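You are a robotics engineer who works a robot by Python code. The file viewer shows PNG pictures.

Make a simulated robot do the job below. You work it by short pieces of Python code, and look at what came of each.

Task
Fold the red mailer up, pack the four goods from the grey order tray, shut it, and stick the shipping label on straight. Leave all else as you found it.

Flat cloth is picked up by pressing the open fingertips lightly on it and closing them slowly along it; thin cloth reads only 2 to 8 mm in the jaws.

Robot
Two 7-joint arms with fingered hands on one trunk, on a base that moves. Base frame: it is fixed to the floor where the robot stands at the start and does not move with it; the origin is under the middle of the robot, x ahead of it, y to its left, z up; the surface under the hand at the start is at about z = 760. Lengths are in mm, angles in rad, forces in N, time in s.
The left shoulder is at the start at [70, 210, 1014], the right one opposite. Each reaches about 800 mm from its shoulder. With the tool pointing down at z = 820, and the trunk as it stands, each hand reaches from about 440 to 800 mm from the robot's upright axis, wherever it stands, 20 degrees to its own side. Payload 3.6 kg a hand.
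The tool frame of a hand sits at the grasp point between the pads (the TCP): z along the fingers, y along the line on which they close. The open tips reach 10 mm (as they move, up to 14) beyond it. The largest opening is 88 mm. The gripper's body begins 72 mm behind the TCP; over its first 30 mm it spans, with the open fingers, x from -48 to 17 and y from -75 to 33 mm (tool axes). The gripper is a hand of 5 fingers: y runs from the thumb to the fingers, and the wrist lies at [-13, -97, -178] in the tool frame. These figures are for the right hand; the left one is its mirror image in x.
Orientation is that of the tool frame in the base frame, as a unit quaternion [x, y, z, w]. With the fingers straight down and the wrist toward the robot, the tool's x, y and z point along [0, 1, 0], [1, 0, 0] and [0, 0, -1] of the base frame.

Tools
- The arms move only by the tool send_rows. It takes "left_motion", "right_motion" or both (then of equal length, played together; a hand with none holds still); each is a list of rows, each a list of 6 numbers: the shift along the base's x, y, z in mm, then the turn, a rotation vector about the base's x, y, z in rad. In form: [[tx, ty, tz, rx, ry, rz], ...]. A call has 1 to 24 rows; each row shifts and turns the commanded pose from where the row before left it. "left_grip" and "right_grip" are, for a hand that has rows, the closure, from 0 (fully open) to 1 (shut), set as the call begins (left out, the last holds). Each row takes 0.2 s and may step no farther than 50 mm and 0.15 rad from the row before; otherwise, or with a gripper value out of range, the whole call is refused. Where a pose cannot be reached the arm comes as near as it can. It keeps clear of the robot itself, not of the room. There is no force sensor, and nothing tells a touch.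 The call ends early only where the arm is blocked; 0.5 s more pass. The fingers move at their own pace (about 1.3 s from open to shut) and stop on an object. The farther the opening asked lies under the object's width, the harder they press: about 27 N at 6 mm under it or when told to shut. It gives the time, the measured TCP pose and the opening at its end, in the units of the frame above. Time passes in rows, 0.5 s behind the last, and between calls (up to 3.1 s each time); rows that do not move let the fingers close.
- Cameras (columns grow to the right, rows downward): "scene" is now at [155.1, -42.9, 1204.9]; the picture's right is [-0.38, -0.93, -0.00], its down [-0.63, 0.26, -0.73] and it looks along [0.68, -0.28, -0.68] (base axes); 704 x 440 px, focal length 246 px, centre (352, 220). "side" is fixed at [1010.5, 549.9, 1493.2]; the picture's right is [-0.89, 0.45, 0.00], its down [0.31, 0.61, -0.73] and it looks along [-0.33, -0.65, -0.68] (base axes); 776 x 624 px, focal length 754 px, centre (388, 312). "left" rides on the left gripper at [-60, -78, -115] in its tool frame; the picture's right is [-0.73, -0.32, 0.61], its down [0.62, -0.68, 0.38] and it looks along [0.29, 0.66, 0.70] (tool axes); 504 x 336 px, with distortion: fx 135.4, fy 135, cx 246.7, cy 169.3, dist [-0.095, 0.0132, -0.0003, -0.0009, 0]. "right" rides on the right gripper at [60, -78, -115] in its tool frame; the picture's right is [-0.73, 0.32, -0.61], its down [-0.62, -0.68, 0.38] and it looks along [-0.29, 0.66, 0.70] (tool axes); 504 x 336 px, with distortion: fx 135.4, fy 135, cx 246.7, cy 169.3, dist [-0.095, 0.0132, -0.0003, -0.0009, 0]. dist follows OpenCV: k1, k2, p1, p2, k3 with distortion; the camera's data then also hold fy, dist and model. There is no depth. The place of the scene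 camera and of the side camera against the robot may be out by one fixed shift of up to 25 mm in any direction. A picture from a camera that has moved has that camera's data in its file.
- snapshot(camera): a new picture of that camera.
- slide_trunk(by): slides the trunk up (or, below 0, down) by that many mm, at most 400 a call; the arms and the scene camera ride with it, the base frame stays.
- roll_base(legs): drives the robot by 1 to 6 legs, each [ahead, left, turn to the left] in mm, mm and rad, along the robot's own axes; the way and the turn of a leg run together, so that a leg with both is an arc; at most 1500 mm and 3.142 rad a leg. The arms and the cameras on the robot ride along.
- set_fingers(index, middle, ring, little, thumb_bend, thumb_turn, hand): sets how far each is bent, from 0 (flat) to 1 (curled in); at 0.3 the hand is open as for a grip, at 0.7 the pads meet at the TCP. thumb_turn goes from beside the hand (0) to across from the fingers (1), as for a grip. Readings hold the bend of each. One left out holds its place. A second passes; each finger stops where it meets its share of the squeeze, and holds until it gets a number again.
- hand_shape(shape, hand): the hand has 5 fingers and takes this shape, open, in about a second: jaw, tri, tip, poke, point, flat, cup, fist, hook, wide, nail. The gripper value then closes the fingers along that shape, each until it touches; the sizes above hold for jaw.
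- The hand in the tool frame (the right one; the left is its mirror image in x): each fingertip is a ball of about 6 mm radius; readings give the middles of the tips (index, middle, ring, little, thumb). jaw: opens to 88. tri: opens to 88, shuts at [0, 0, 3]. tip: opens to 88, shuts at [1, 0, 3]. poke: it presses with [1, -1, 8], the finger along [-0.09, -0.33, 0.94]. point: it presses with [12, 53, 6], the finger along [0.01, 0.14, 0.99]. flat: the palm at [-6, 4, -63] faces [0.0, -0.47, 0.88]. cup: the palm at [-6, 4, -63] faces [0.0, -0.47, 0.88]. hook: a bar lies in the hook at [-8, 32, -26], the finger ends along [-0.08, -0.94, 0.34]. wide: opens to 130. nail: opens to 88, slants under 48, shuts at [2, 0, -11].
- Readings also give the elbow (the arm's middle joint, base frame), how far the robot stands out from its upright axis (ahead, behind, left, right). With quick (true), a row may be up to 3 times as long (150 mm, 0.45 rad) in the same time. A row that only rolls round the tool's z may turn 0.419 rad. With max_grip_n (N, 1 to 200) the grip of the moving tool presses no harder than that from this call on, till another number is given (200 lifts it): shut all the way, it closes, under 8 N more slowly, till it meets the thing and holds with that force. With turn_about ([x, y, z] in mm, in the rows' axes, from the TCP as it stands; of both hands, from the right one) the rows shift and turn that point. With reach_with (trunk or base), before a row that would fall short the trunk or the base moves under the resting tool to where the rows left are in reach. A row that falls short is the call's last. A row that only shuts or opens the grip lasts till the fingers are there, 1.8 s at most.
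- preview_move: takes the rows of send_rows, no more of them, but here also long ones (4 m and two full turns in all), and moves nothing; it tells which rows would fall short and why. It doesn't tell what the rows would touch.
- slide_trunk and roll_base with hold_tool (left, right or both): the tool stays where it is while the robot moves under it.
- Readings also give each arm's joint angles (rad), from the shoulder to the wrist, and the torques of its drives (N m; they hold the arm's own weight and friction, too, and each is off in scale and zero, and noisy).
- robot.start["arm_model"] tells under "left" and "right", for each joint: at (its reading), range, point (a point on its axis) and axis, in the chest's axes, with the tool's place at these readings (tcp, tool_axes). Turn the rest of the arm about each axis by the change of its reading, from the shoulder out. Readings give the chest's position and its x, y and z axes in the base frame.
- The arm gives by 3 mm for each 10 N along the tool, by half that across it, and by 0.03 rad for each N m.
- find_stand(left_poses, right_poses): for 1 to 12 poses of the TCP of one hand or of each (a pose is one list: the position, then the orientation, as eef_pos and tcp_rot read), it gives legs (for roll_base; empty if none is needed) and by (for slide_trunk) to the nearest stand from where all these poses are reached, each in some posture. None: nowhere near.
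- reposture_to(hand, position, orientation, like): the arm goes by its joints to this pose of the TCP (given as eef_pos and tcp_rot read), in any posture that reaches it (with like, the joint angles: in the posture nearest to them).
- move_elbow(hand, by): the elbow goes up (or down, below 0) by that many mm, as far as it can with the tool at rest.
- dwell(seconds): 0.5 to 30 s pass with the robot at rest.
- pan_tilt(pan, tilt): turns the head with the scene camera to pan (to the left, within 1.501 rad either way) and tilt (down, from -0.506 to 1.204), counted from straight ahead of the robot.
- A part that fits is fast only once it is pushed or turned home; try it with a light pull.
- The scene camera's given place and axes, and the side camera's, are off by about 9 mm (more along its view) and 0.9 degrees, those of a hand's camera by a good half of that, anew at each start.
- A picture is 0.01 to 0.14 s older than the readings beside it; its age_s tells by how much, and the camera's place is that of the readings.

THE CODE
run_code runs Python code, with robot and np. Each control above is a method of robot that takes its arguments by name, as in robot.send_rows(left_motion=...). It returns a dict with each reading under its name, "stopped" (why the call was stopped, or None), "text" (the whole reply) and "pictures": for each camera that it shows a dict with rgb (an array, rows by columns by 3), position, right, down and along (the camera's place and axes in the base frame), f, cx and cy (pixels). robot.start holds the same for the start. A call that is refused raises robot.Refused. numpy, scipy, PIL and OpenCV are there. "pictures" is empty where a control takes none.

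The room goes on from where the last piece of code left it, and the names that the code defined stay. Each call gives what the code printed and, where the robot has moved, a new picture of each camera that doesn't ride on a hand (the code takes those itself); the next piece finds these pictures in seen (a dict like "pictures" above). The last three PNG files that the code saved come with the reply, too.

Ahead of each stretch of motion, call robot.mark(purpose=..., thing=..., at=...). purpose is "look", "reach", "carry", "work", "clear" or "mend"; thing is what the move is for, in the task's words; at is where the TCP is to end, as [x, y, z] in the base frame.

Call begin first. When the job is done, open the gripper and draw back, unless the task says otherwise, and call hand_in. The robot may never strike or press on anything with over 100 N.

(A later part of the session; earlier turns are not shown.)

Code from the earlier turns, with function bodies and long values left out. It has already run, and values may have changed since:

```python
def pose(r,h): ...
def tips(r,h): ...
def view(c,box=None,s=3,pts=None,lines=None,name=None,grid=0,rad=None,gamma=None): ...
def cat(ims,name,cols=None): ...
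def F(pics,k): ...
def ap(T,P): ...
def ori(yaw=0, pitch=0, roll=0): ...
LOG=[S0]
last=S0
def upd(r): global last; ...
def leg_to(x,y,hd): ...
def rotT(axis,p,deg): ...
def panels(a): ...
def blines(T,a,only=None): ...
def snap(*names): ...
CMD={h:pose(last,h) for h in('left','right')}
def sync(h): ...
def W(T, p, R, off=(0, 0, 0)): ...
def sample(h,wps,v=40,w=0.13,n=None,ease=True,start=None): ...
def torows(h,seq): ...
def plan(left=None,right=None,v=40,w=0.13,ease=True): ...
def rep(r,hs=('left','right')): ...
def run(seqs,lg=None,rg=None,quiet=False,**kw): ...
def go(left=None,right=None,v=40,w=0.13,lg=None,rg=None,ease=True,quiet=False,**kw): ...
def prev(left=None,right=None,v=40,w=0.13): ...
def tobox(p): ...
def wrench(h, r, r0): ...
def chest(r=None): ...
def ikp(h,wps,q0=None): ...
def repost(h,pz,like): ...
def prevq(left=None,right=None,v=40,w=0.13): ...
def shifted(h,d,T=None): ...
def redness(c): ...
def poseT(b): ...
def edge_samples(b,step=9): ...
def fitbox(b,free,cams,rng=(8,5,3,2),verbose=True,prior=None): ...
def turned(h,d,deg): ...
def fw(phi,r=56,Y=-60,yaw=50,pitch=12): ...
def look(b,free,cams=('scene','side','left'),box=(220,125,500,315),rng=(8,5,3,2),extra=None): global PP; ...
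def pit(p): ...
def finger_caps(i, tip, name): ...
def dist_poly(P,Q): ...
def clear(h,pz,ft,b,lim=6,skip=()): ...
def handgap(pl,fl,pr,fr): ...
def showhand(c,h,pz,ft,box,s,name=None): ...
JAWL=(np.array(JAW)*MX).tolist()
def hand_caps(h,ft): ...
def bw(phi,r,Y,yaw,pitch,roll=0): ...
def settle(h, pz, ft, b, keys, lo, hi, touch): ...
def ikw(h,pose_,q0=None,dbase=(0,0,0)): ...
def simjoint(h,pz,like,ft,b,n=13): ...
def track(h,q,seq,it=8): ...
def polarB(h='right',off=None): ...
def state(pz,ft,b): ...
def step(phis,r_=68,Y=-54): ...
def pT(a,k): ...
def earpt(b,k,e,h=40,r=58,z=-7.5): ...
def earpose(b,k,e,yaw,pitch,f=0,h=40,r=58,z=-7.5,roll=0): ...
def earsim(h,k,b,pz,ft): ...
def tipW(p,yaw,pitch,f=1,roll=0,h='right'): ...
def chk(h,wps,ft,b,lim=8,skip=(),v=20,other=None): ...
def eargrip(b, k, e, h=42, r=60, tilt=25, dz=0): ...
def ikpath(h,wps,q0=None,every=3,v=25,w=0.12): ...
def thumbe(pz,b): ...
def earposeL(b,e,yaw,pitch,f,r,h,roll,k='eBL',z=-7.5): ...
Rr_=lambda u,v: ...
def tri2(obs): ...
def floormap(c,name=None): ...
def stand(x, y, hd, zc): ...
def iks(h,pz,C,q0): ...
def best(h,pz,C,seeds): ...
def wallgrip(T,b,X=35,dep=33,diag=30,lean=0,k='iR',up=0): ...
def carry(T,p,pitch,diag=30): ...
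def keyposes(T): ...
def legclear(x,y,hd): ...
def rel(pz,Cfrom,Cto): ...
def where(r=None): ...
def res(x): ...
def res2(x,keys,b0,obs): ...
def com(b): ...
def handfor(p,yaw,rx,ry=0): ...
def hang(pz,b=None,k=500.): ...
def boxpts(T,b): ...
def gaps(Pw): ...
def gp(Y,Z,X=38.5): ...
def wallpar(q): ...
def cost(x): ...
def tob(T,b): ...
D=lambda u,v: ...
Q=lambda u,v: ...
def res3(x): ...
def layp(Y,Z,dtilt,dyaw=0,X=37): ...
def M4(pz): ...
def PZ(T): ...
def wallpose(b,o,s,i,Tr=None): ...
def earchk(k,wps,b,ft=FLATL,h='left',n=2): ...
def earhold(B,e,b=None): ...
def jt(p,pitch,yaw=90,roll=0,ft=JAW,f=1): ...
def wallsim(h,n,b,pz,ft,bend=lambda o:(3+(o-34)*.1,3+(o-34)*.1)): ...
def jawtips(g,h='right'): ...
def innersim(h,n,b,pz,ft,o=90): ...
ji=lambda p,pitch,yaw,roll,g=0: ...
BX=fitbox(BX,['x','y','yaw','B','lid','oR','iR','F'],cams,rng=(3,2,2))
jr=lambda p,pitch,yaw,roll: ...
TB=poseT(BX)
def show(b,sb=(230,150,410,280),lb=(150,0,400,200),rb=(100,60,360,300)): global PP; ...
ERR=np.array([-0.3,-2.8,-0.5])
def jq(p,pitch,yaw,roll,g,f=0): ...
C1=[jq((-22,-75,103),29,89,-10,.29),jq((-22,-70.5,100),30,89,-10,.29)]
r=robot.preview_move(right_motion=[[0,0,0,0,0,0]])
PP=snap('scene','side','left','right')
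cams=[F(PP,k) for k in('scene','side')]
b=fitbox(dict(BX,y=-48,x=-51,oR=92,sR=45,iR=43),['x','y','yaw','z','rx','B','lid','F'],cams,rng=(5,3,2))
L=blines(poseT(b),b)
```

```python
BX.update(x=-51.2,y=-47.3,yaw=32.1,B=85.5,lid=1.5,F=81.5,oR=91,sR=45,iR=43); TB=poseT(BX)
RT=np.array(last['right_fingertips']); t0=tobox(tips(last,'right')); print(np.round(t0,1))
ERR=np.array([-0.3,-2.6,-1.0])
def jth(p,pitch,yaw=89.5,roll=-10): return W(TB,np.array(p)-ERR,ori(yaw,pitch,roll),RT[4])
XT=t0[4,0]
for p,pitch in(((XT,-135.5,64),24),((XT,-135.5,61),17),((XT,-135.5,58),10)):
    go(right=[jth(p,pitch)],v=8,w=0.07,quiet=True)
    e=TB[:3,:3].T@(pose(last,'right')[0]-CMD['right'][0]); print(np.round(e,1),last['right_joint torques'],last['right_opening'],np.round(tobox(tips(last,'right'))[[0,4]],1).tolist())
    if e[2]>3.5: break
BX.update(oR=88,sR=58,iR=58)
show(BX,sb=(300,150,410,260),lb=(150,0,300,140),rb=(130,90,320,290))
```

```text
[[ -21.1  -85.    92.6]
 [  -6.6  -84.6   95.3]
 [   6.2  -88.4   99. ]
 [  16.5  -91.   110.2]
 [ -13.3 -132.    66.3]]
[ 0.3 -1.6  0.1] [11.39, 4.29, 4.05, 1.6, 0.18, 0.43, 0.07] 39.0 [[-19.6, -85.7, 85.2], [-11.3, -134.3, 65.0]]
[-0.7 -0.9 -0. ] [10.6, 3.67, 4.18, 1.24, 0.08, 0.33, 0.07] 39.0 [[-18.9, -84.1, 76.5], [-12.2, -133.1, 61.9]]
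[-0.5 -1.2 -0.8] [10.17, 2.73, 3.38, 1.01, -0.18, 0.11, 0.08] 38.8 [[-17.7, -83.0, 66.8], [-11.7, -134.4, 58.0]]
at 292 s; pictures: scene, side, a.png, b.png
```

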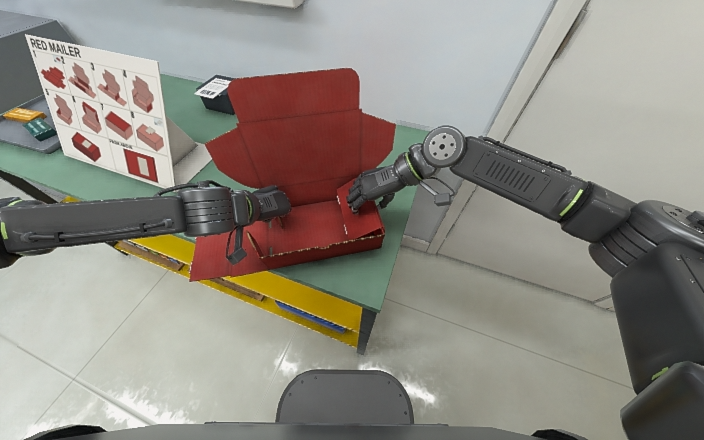

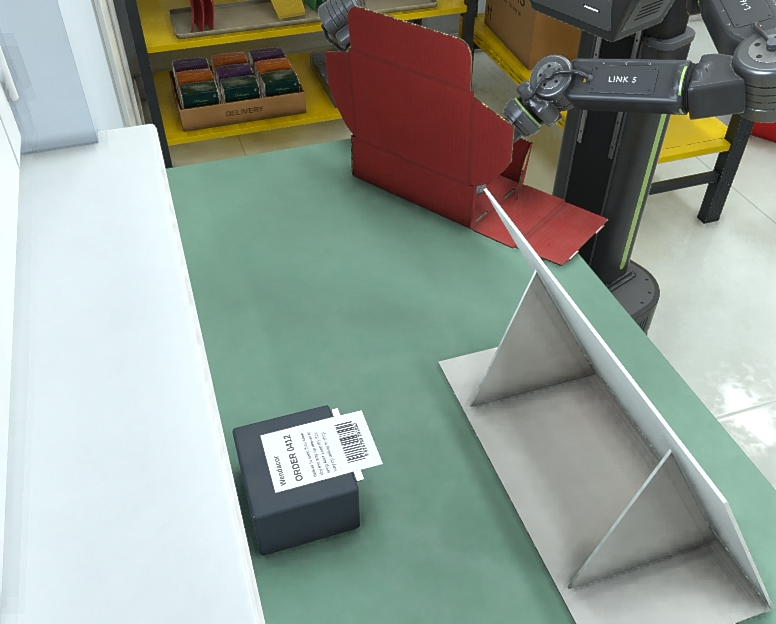

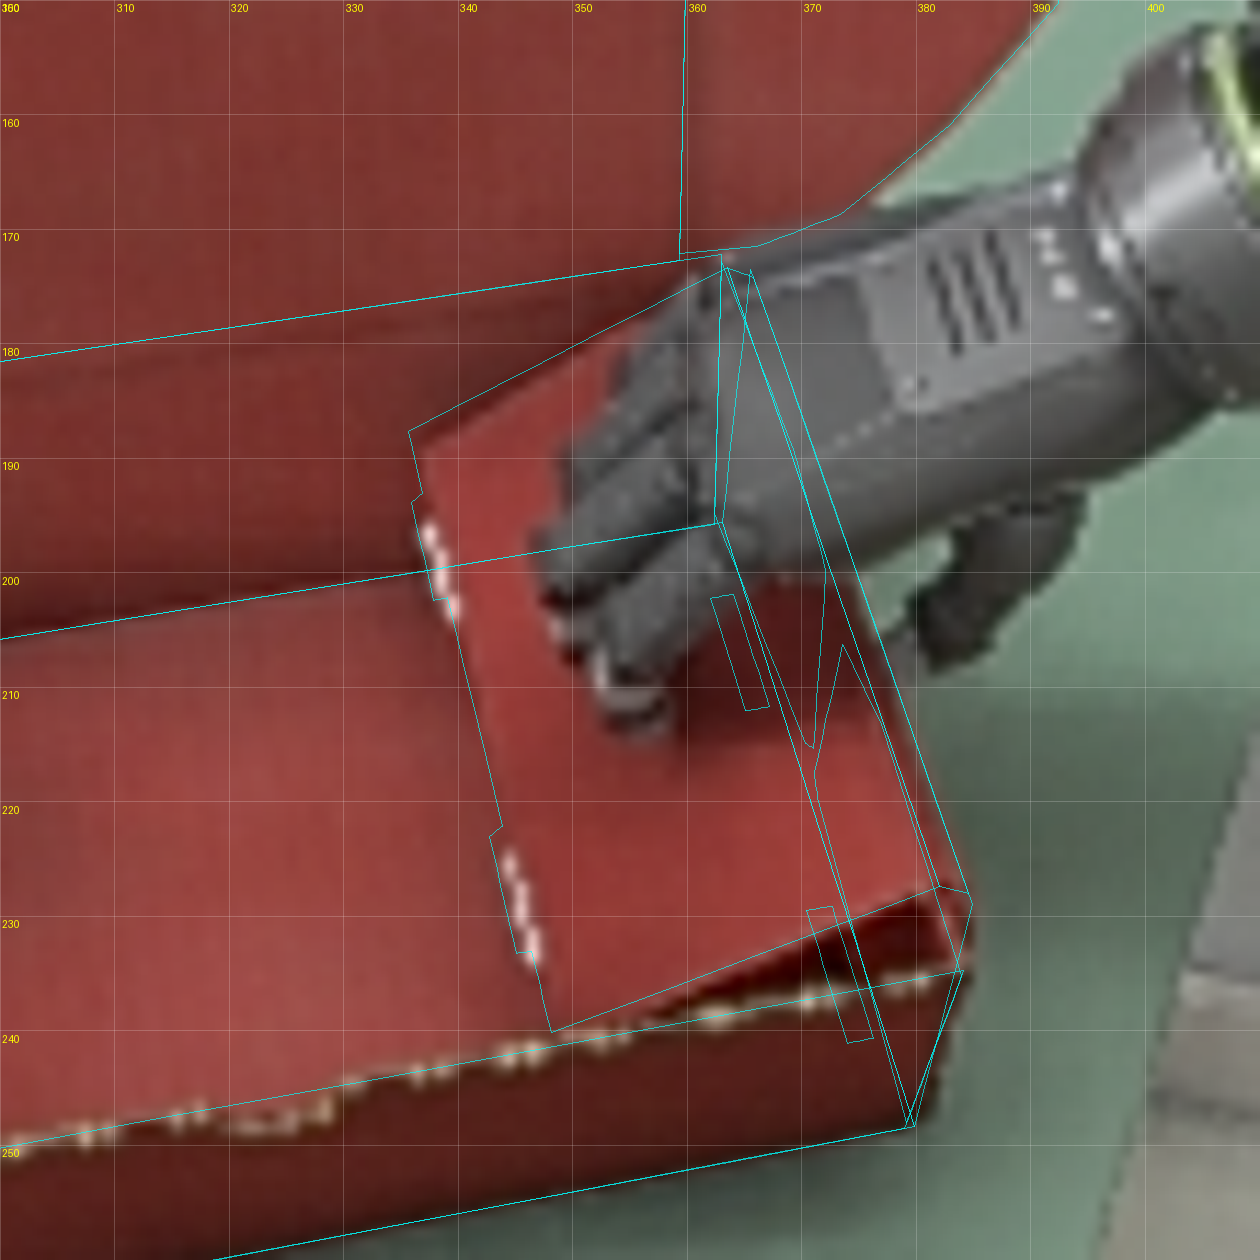

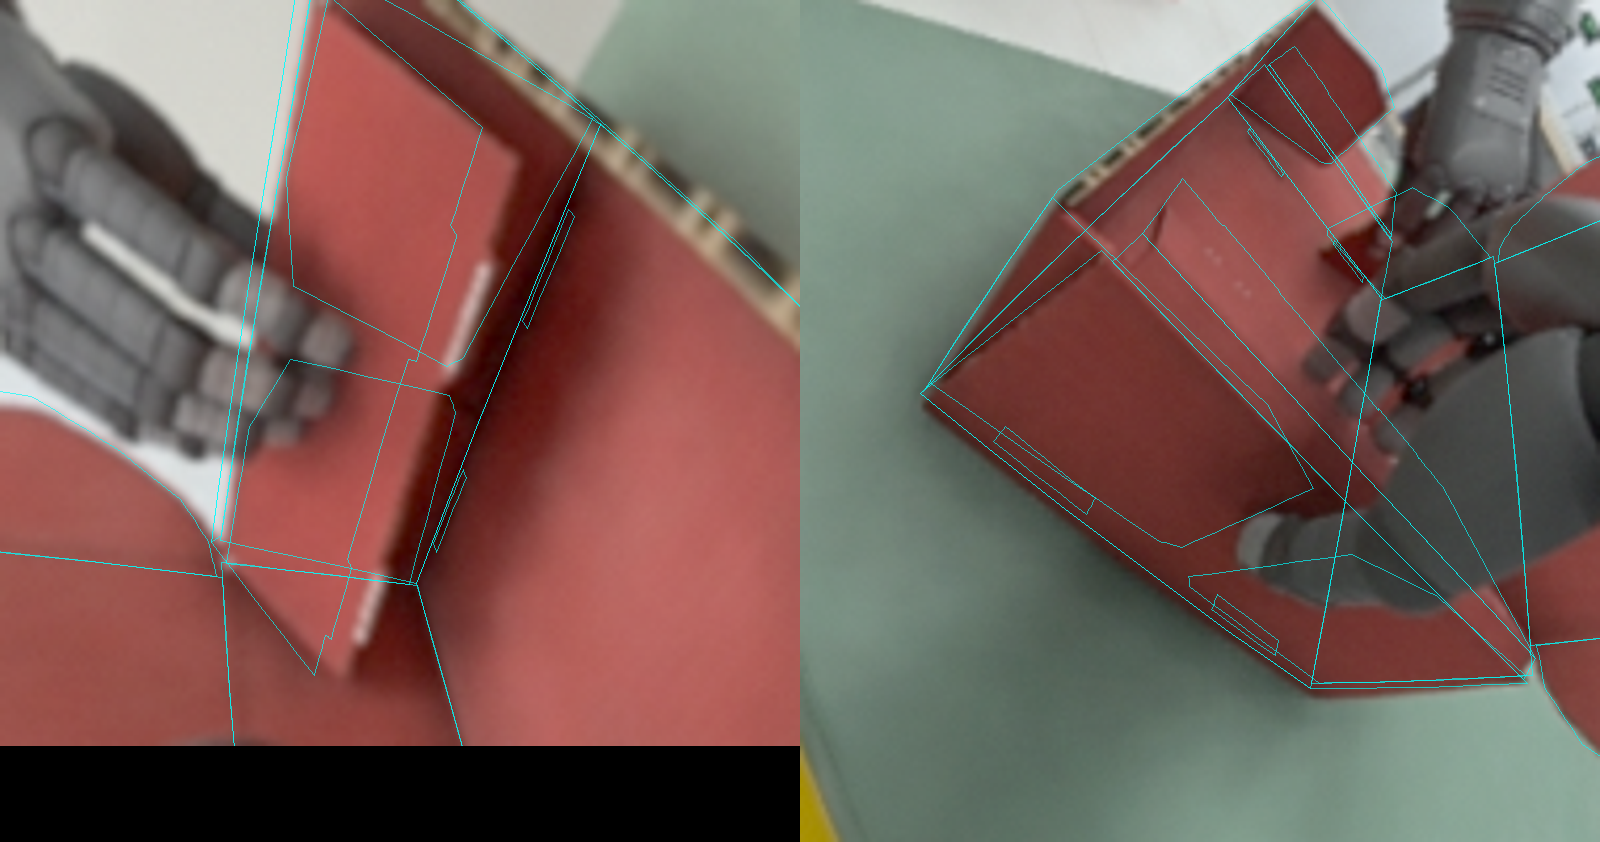

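```python
ERR=np.array([-0.4,-1.5,-0.8])
RT=np.array(last['right_fingertips'])
go(right=[jth((XT,-135.5,52),4,90,-8),jth((XT,-136,44),0,90,-6)],v=8,w=0.07,quiet=True)
e=TB[:3,:3].T@(pose(last,'right')[0]-CMD['right'][0]); print(np.round(e,1),last['right_joint torques'],last['right_opening'],np.round(tobox(tips(last,'right'))[[0,4]],1).tolist())
if e[2]<3.5:
    go(right=[W(TB,np.array((XT,-122.5,37))-ERR,ori(90,0,-4))],v=4,rg=1.0,max_grip_n=7,ease=False)
    print(np.round(tobox(tips(last,'right')),1),last['right_bend'])
BX.update(oR=90,sR=85,iR=90)
show(BX,sb=(300,150,410,260),lb=(150,0,300,140),rb=(130,90,320,290))
```

```text
[-0.1  1.3  6.6] [6.6, 4.42, -1.17, -1.59, -1.56, -1.44, 0.05] 40.2 [[-18.4, -79.3, 51.5], [-13.0, -133.1, 51.1]]
at 293 s; pictures: scene, side, a.png, b.png
```

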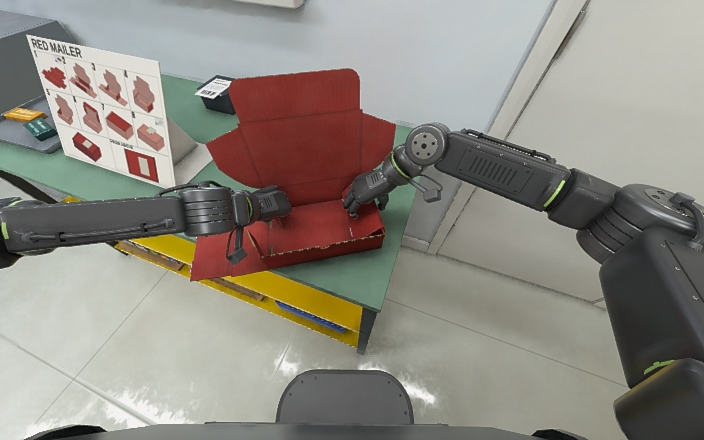

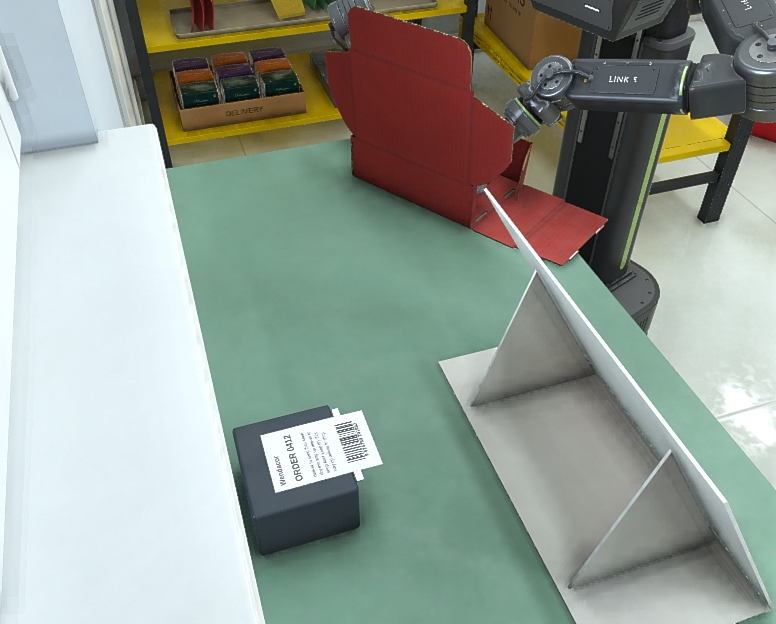

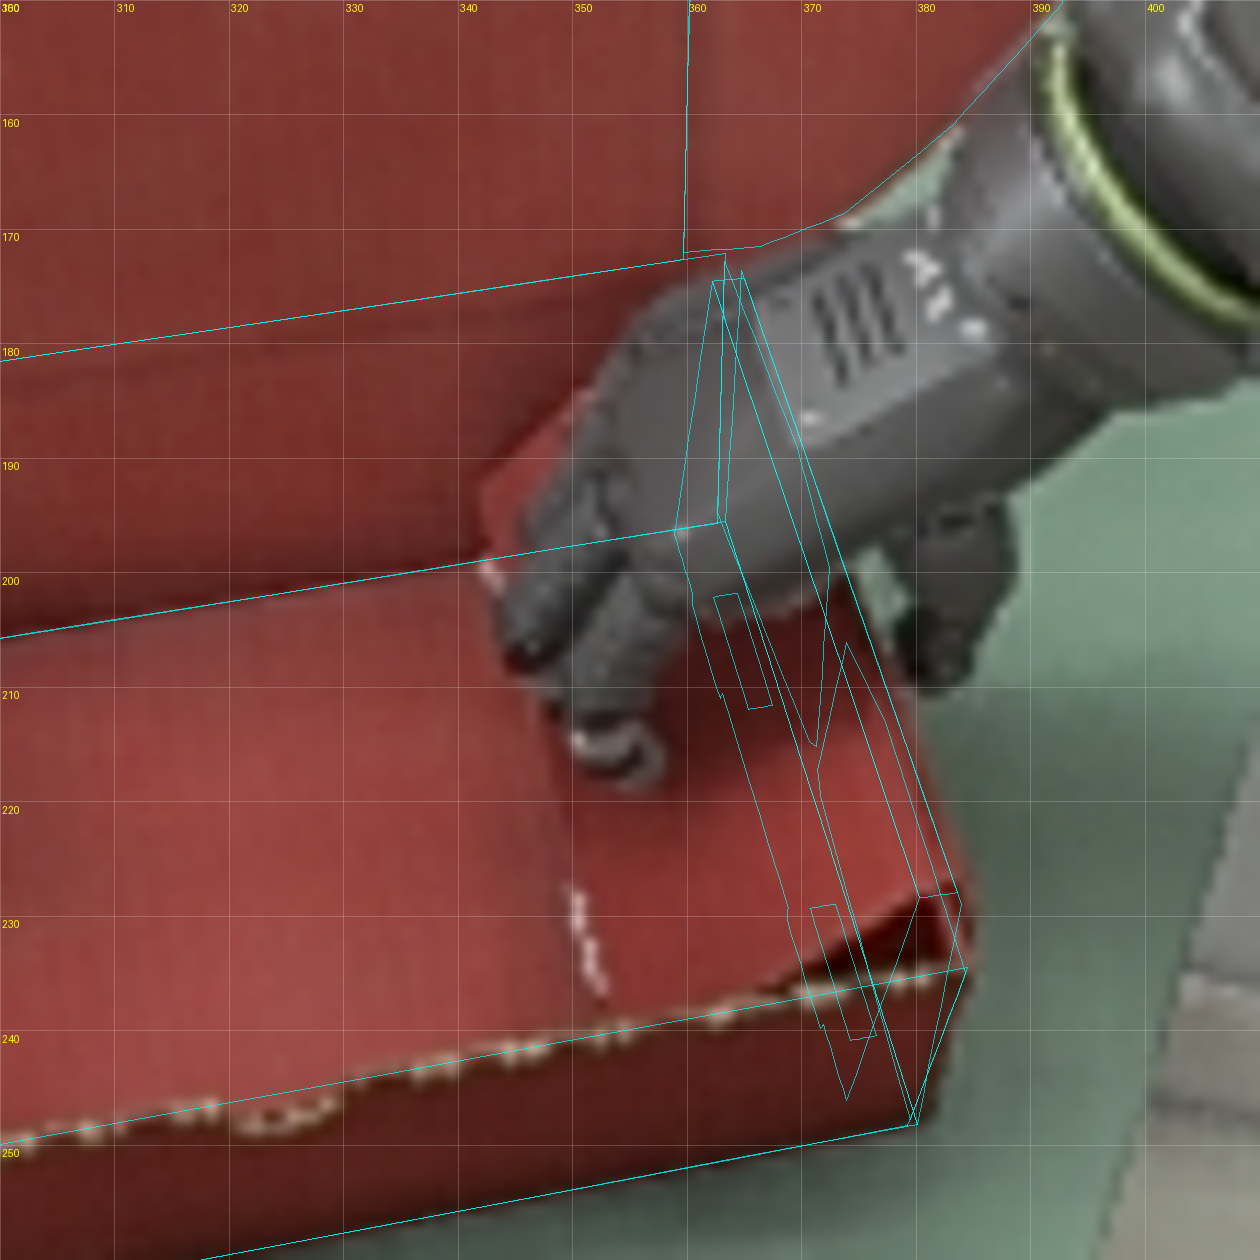

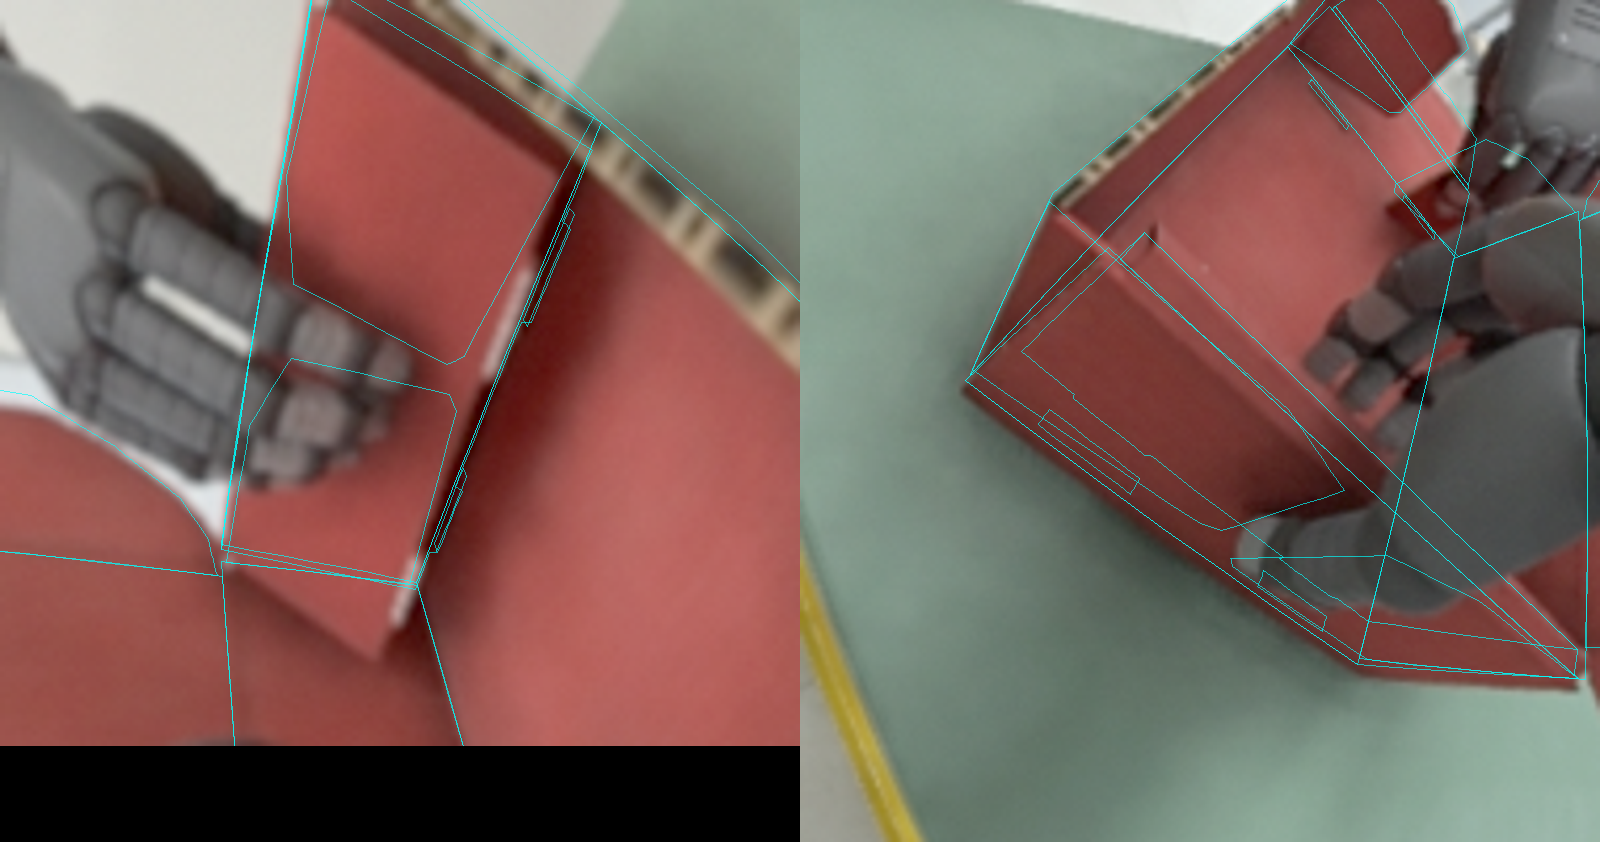

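```python
BX.update(oR=90.5,sR=50,iR=85,F=81.5)
L=blines(TB,BX,only=['F','eFR','oR','sR','iR'])
c=F(PP,'right')
cat([view(c,(175,125,235,185),13,gamma=.6,grid=5),view(c,(175,125,235,185),13,gamma=.6,lines=L)],'a.png')
c=F(PP,'left')
cat([view(c,(175,80,215,120),19,gamma=.6,grid=5),view(c,(175,80,215,120),19,gamma=.6,lines=blines(TB,BX))],'b.png')
c=F(PP,'side')
cat([view(c,(335,115,375,155),19,gamma=.6,grid=5),view(c,(335,115,375,155),19,gamma=.6,lines=blines(TB,BX))],'c.png')
rep(last)
```

```text
left tcp(box) [31.61 95.89 42.19] err [ 1.88  2.1  -1.15] rot err [0.   0.   0.01] open 0.1 q [1.358, 1.012, -1.763, 2.203, 0.525, -0.871, 0.33] tau [10.32, -0.31, 6.07, 1.86, 0.07, 0.38, 0.02]
right tcp(box) [ -13.5  -105.98   54.69] err [-0.09  1.32  6.63] rot err [ 0.02 -0.   -0.  ] open 40.2 q [1.23, 0.668, -1.393, 1.684, 1.749, -1.047, -0.953] tau [6.6, 4.42, -1.17, -1.59, -1.56, -1.44, 0.05]
at 293 s; pictures: a.png, b.png, c.png
```

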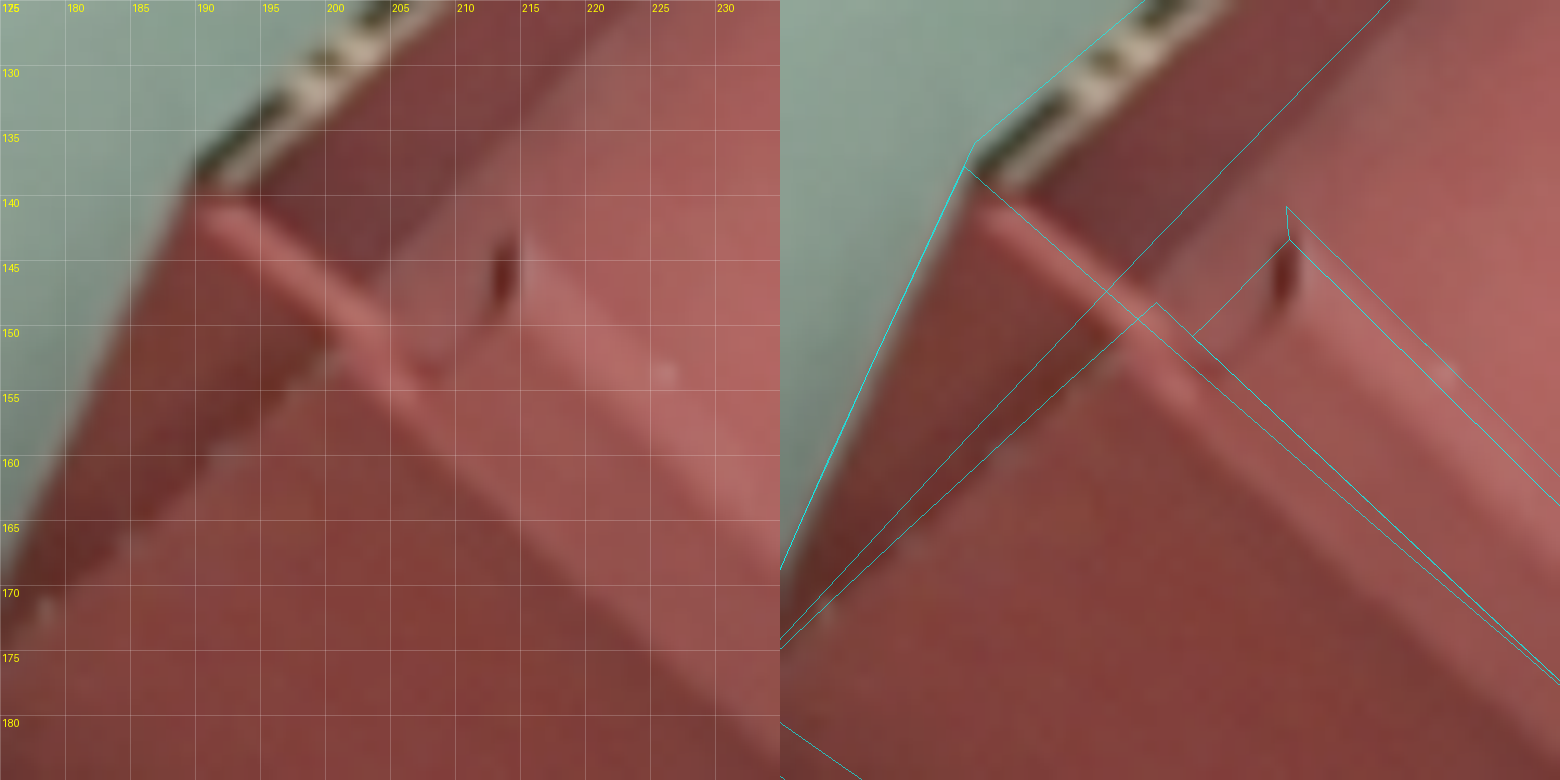

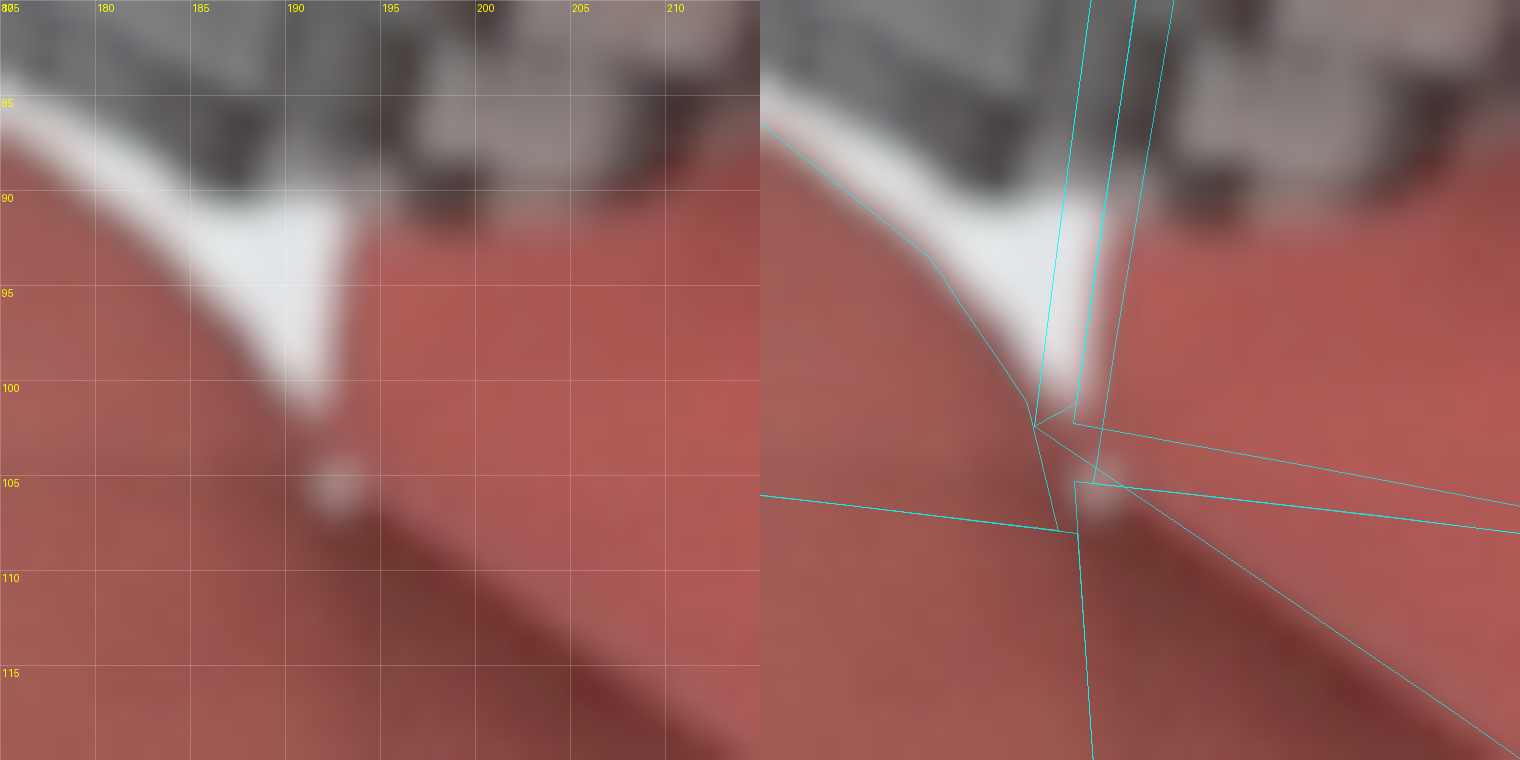

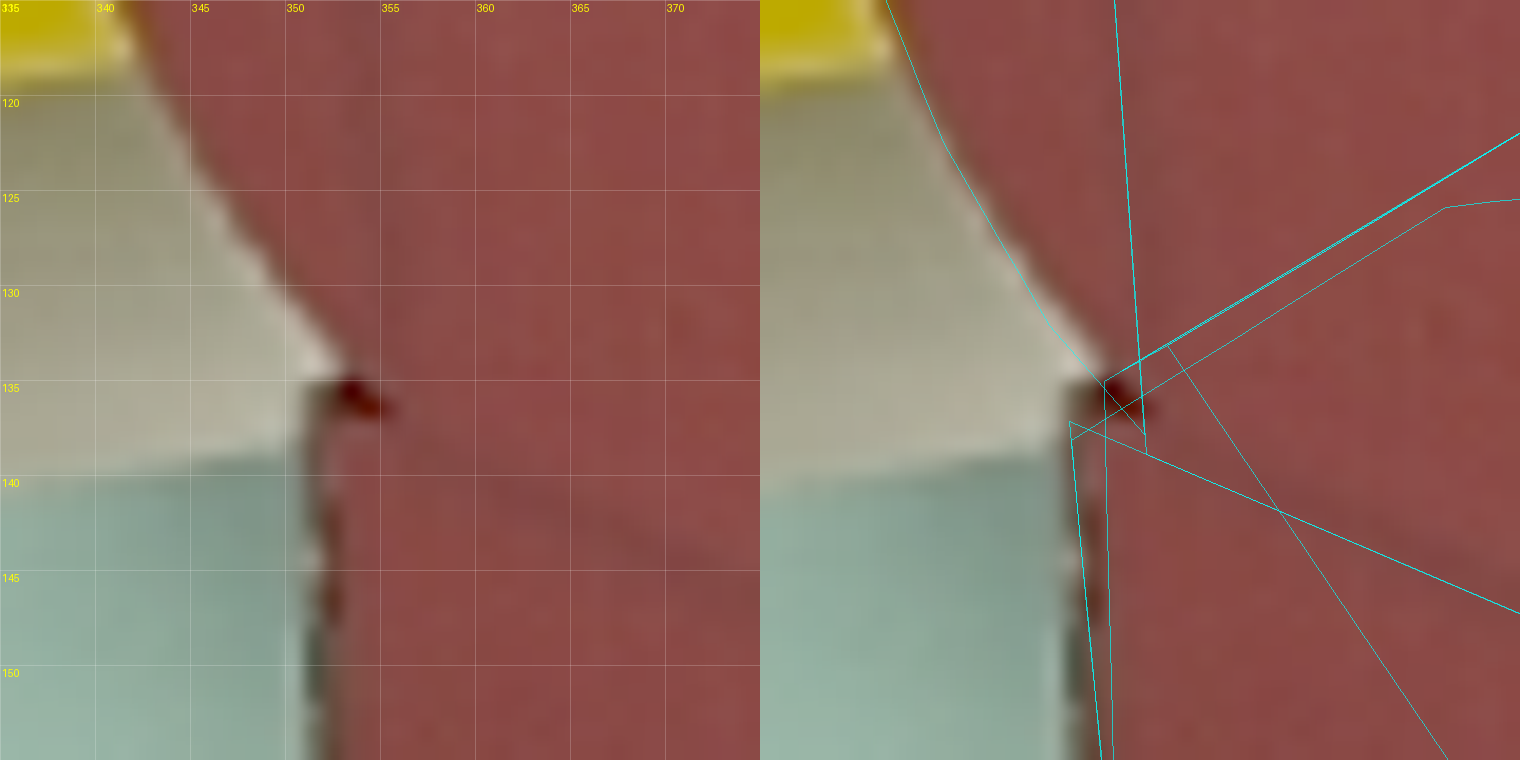

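```python
WIDEL=np.array([[-5,70,-10],[9,73,-10],[24,70,-13],[38,62,-25],[0,-72,-12.]])
pl0=CMD['left']; print(np.round(tobox(pl0[0])),np.round(TB[:3,:3].T@pl0[1],2))
l1=(pl0[0]-pl0[1][:,2]*45+np.array([0,0,8.]),pl0[1])
l2=W(TB,(-15,115,125),ori(-70,5,-18)); l3=W(TB,(-28,116,112),ori(-30,8,-5)); l4=W(TB,(-28,118,100),ori(5,10,0)); l5=W(TB,(-28,118,63),ori(5,10,0))
b=dict(BX,B=80,lid=-3,eBL=82,eFL=70,F=81,oR=90,sR=55,iR=62)
for pz in sample('left',[l1,l2,l3,l4],20,0.2,ease=False): print(np.round(tobox(pz[0])),clear('left',pz,jawtips(.4,'left'),b,lim=15),handgap(pz,JAWL,pose(last,'right'),jawtips(.55)))
print(np.round(tobox(l5[0]+WIDEL@l5[1].T)),clear('left',l5,WIDEL,b,lim=15))
q=ikpath('left',[l1,l2,l3,l4,l5],every=3); print(prevq(left=[l1,l2,l3,l4,l5]))
```

```text
[30. 94. 43.] [[ 0.83  0.28  0.49]
 [ 0.23 -0.96  0.17]
 [ 0.52 -0.03 -0.86]]
[21. 91. 61.] eBL:thumb 3 index-middle 89
[13. 88. 78.] eBL:thumb 11 index-middle 86
[ 6. 88. 93.]  index-middle 90
[  1.  95. 101.]  index-middle 98
[ -4. 102. 109.]  index-middle 105
[-10. 108. 117.]  index-middle 113
[-15. 115. 125.]  index-middle 123
[-18. 115. 122.]  index-middle 125
[-22. 116. 118.]  index-middle 129
[-25. 116. 115.]  index-middle 135
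[-28. 116. 111.]  index-middle 142
[-28. 117. 108.]  index-middle 150
[-28. 117. 104.]  index-middle 160
[-28. 118. 100.]  palm-middle 166
[[  39.  119.   85.]
 [  41.  133.   86.]
 [  36.  148.   88.]
 [  25.  161.   98.]
 [-101.  112.   62.]] F:thumb -4 | eFL:thumb 4 | eBL:middle -2
0 [20. 90. 65.] ep  0 mg 0.25 [ 1.16  1.02 -1.47  2.27  0.6  -1.01  0.2 ] elb [-143.  442.  251.]
3 [ 2. 93. 98.] ep  0 mg 0.24 [ 1.27  1.08 -1.43  2.28  0.96 -0.96  0.15] elb [-149.  455.  276.]
6 [ -7. 105. 113.] ep  0 mg 0.37 [ 1.24  1.15 -1.32  2.14  1.48 -0.9  -0.06] elb [-163.  469.  280.]
9 [-16. 115. 124.] ep  0 mg 0.47 [ 1.12  1.18 -1.18  2.03  1.82 -0.94 -0.16] elb [-174.  477.  271.]
12 [-22. 116. 118.] ep  0 mg 0.24 [ 1.09  1.26 -1.2   2.28  1.28 -0.85  0.47] elb [-193.  492.  277.]
15 [-28. 116. 112.] ep  0 mg 0.05 [ 1.19  1.23 -1.38  2.47  0.73 -1.06  1.11] elb [-184.  486.  280.]
18 [-28. 117. 106.] ep  1 mg 0.00 [ 1.62  1.04 -1.89  2.51  0.55 -1.38  1.68] elb [-134.  445.  323.]
21 [-28. 118.  87.] ep  0 mg 0.00 [ 2.08  0.58 -2.45  2.47  0.68 -1.41  2.38] elb [-92. 335. 433.]
22 [-28. 118.  63.] ep  0 mg 0.00 [ 2.01  0.54 -2.49  2.44  0.61 -1.41  2.44] elb [-82. 323. 419.]
21 rows: every row is in reach
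at 293 s; pictures: scene, side
```

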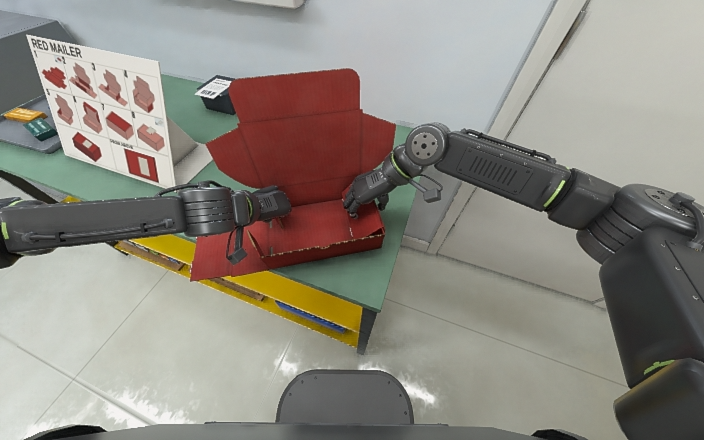

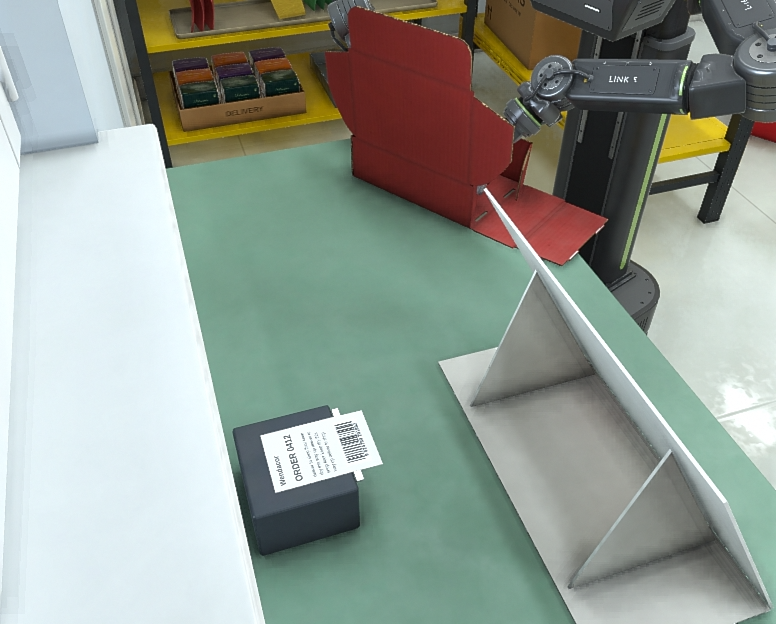

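```python
q0=np.array(last['left_joint angles']); qr=np.array(last['right_joint angles'])
for dz in (0,80,150):
    print('dz',dz,'right mg',round(ikw('right',W(TB,(-13,-122,35),ori(90,0,-4)),qr,dbase=(0,0,dz))[3],2))
    for yaw,pitch,roll in((5,10,0),(-8,10,-22),(-8,3,-22),(-3,5,-35),(-12,5,-10),(0,0,-20)):
        pz=W(TB,(-99,116,62),ori(yaw,pitch,roll),WIDEL[4])
        q,ep,er,mg,pts=ikw('left',pz,[1.19,1.23,-1.38,2.3,0.73,-1.06,1.11],dbase=(0,0,dz))
        print('  ',yaw,pitch,roll,f'ep{ep:.0f} mg{mg:.2f}',q,np.round(tobox(pz[0]+WIDEL[:4]@pz[1].T)).tolist() if dz==0 else '')
```

```text
dz 0 right mg 0.37
   5 10 0 ep0 mg0.00 [ 2.01  0.57 -2.49  2.44  0.6  -1.41  2.42] [[41.0, 123.0, 85.0], [43.0, 137.0, 85.0], [38.0, 152.0, 88.0], [27.0, 165.0, 98.0]]
   -8 10 -22 ep0 mg0.05 [ 0.76  1.17 -1.21  2.46  0.27 -1.12  1.69] [[40.0, 100.0, 85.0], [45.0, 113.0, 80.0], [44.0, 128.0, 77.0], [36.0, 146.0, 81.0]]
   -8 3 -22 ep0 mg0.11 [ 0.88  1.16 -1.29  2.4   0.47 -1.07  1.62] [[41.0, 94.0, 69.0], [46.0, 106.0, 64.0], [45.0, 121.0, 61.0], [39.0, 140.0, 66.0]]
   -3 5 -35 ep0 mg0.10 [ 0.53  1.23 -1.01  2.41  0.3  -0.87  1.81] [[43.0, 110.0, 73.0], [46.0, 122.0, 66.0], [44.0, 136.0, 59.0], [36.0, 154.0, 60.0]]
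   -12 5 -10 ep0 mg0.10 [ 1.17  1.07 -1.57  2.42  0.45 -1.25  1.59] [[39.0, 83.0, 73.0], [45.0, 96.0, 71.0], [45.0, 112.0, 71.0], [39.0, 129.0, 80.0]]
   0 0 -20 ep0 mg0.10 [ 1.    1.14 -1.41  2.41  0.48 -1.19  1.76] [[43.0, 111.0, 62.0], [46.0, 124.0, 57.0], [43.0, 139.0, 55.0], [35.0, 156.0, 61.0]]
dz 80 right mg 0.41
   5 10 0 ep1 mg0.00 [ 1.77  0.48 -2.57  2.28  0.41 -1.41  2.54] 
   -8 10 -22 ep0 mg0.22 [ 0.4   1.06 -1.06  2.29  0.04 -0.98  1.65] 
   -8 3 -22 ep0 mg0.27 [ 0.54  1.07 -1.16  2.24  0.24 -0.95  1.58] 
   -3 5 -35 ep0 mg0.28 [ 0.23  1.09 -0.9   2.23  0.09 -0.74  1.77] 
   -12 5 -10 ep0 mg0.25 [ 0.71  1.   -1.32  2.27  0.21 -1.16  1.5 ] 
   0 0 -20 ep0 mg0.26 [ 0.59  1.05 -1.2   2.25  0.25 -1.09  1.68] 
dz 150 right mg 0.44
   5 10 0 ep0 mg0.25 [-0.25  0.07 -0.27  2.1  -0.46 -1.16  0.62] 
   -8 10 -22 ep0 mg0.42 [ 0.21  0.94 -0.99  2.09 -0.12 -0.83  1.63] 
   -8 3 -22 ep0 mg0.46 [ 0.35  0.96 -1.09  2.05  0.09 -0.82  1.56] 
   -3 5 -35 ep0 mg0.49 [ 0.08  0.94 -0.83  2.02 -0.03 -0.6   1.71] 
   -12 5 -10 ep0 mg0.39 [ 0.44  0.9  -1.18  2.08  0.05 -1.03  1.43] 
   0 0 -20 ep0 mg0.45 [ 0.35  0.93 -1.08  2.06  0.1  -0.96  1.62]
at 293 s; pictures: none, as the robot has not moved
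```

```python
robot.mark(purpose='mend',thing='front and back walls of the red mailer, to hold both upright',at=[float(x) for x in ap(TB,(-28,112,70))])
go(left=[shifted('left',(0,14,6))],right=[jth((XT,-135.5,58),12,90,-9)],v=8,w=0.08,lg=0.5)
upd(robot.slide_trunk(by=80,hold_tool='right')); sync('left'); rep(last)
print(np.round(tobox(tips(last,'right')),1),last['chest position'])
BX.update(sR=55,iR=60,oR=88,B=81,lid=-2,eBL=85)
PP=snap('scene','side','left','right')
b=fitbox(BX,['x','y','yaw','B','lid','F','eBL','eFL'],[F(PP,k) for k in('scene','side')],rng=(5,3,2))
L=blines(poseT(b),b)
view(F(PP,'scene'),(190,150,420,310),5.5,lines=L,gamma=.8,name='a.png',grid=10)
view(F(PP,'side'),(330,60,620,280),4.5,lines=L,gamma=.7,name='c.png',grid=20)
cat([view(F(PP,'left'),None,1.6,lines=L,gamma=.7),view(F(PP,'right'),None,1.6,lines=L,gamma=.7)],'b.png')
```

```text
left tcp(box) [ 32.66 109.07  46.69] err [ 2.93  1.28 -2.65] rot err [0. 0. 0.] open 43.5 q [1.372, 1.068, -1.763, 2.229, 0.552, -0.85, 0.297] tau [9.96, 0.58, 6.59, 1.65, -0.28, 0.21, -0.02]
right tcp(box) [ -14.63 -110.07   66.99] err [-0.17 -1.99 -0.55] rot err [-0.    0.   -0.01] open 40.5 q [1.126, 0.737, -1.278, 1.688, 1.913, -0.997, -1.154] tau [12.19, 3.28, 5.57, 1.69, 0.42, 0.5, 0.13]
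left tcp(box) [ 31.89 110.82 125.69] err [0. 0. 0.] rot err [0. 0. 0.] open 43.5 q [1.377, 1.07, -1.768, 2.231, 0.552, -0.848, 0.3] tau [10.63, 1.36, 6.76, 1.78, -0.22, 0.14, -0.06]
right tcp(box) [ -14.52 -110.33   66.59] err [-0.06 -2.25 -0.95] rot err [-0.  0. -0.] open 40.0 q [1.011, 0.688, -1.335, 1.56, 1.908, -0.911, -1.326] tau [10.93, 3.11, 4.88, 2.0, 0.28, 0.35, 0.12]
[[ -20.2  -83.7   68.3]
 [  -5.6  -84.5   68.8]
 [   7.   -90.1   74.3]
 [  17.6  -92.1   85.2]
 [ -12.9 -138.7   57.6]] [-44.2, -578.5, 1162.9]
n [119, 109] med 0.55 {'x': (-51.9, 0.7), 'y': (-51.6, 0.6), 'yaw': (32.2, 0.2), 'B': (75.5, 1.4), 'lid': (1.9, 1.8), 'F': (84.5, 1.2), 'eBL': (73.4, 2.1), 'eFL': (68.1, 13.5)}
at 297 s; pictures: scene, side, a.png, c.png, b.png
```

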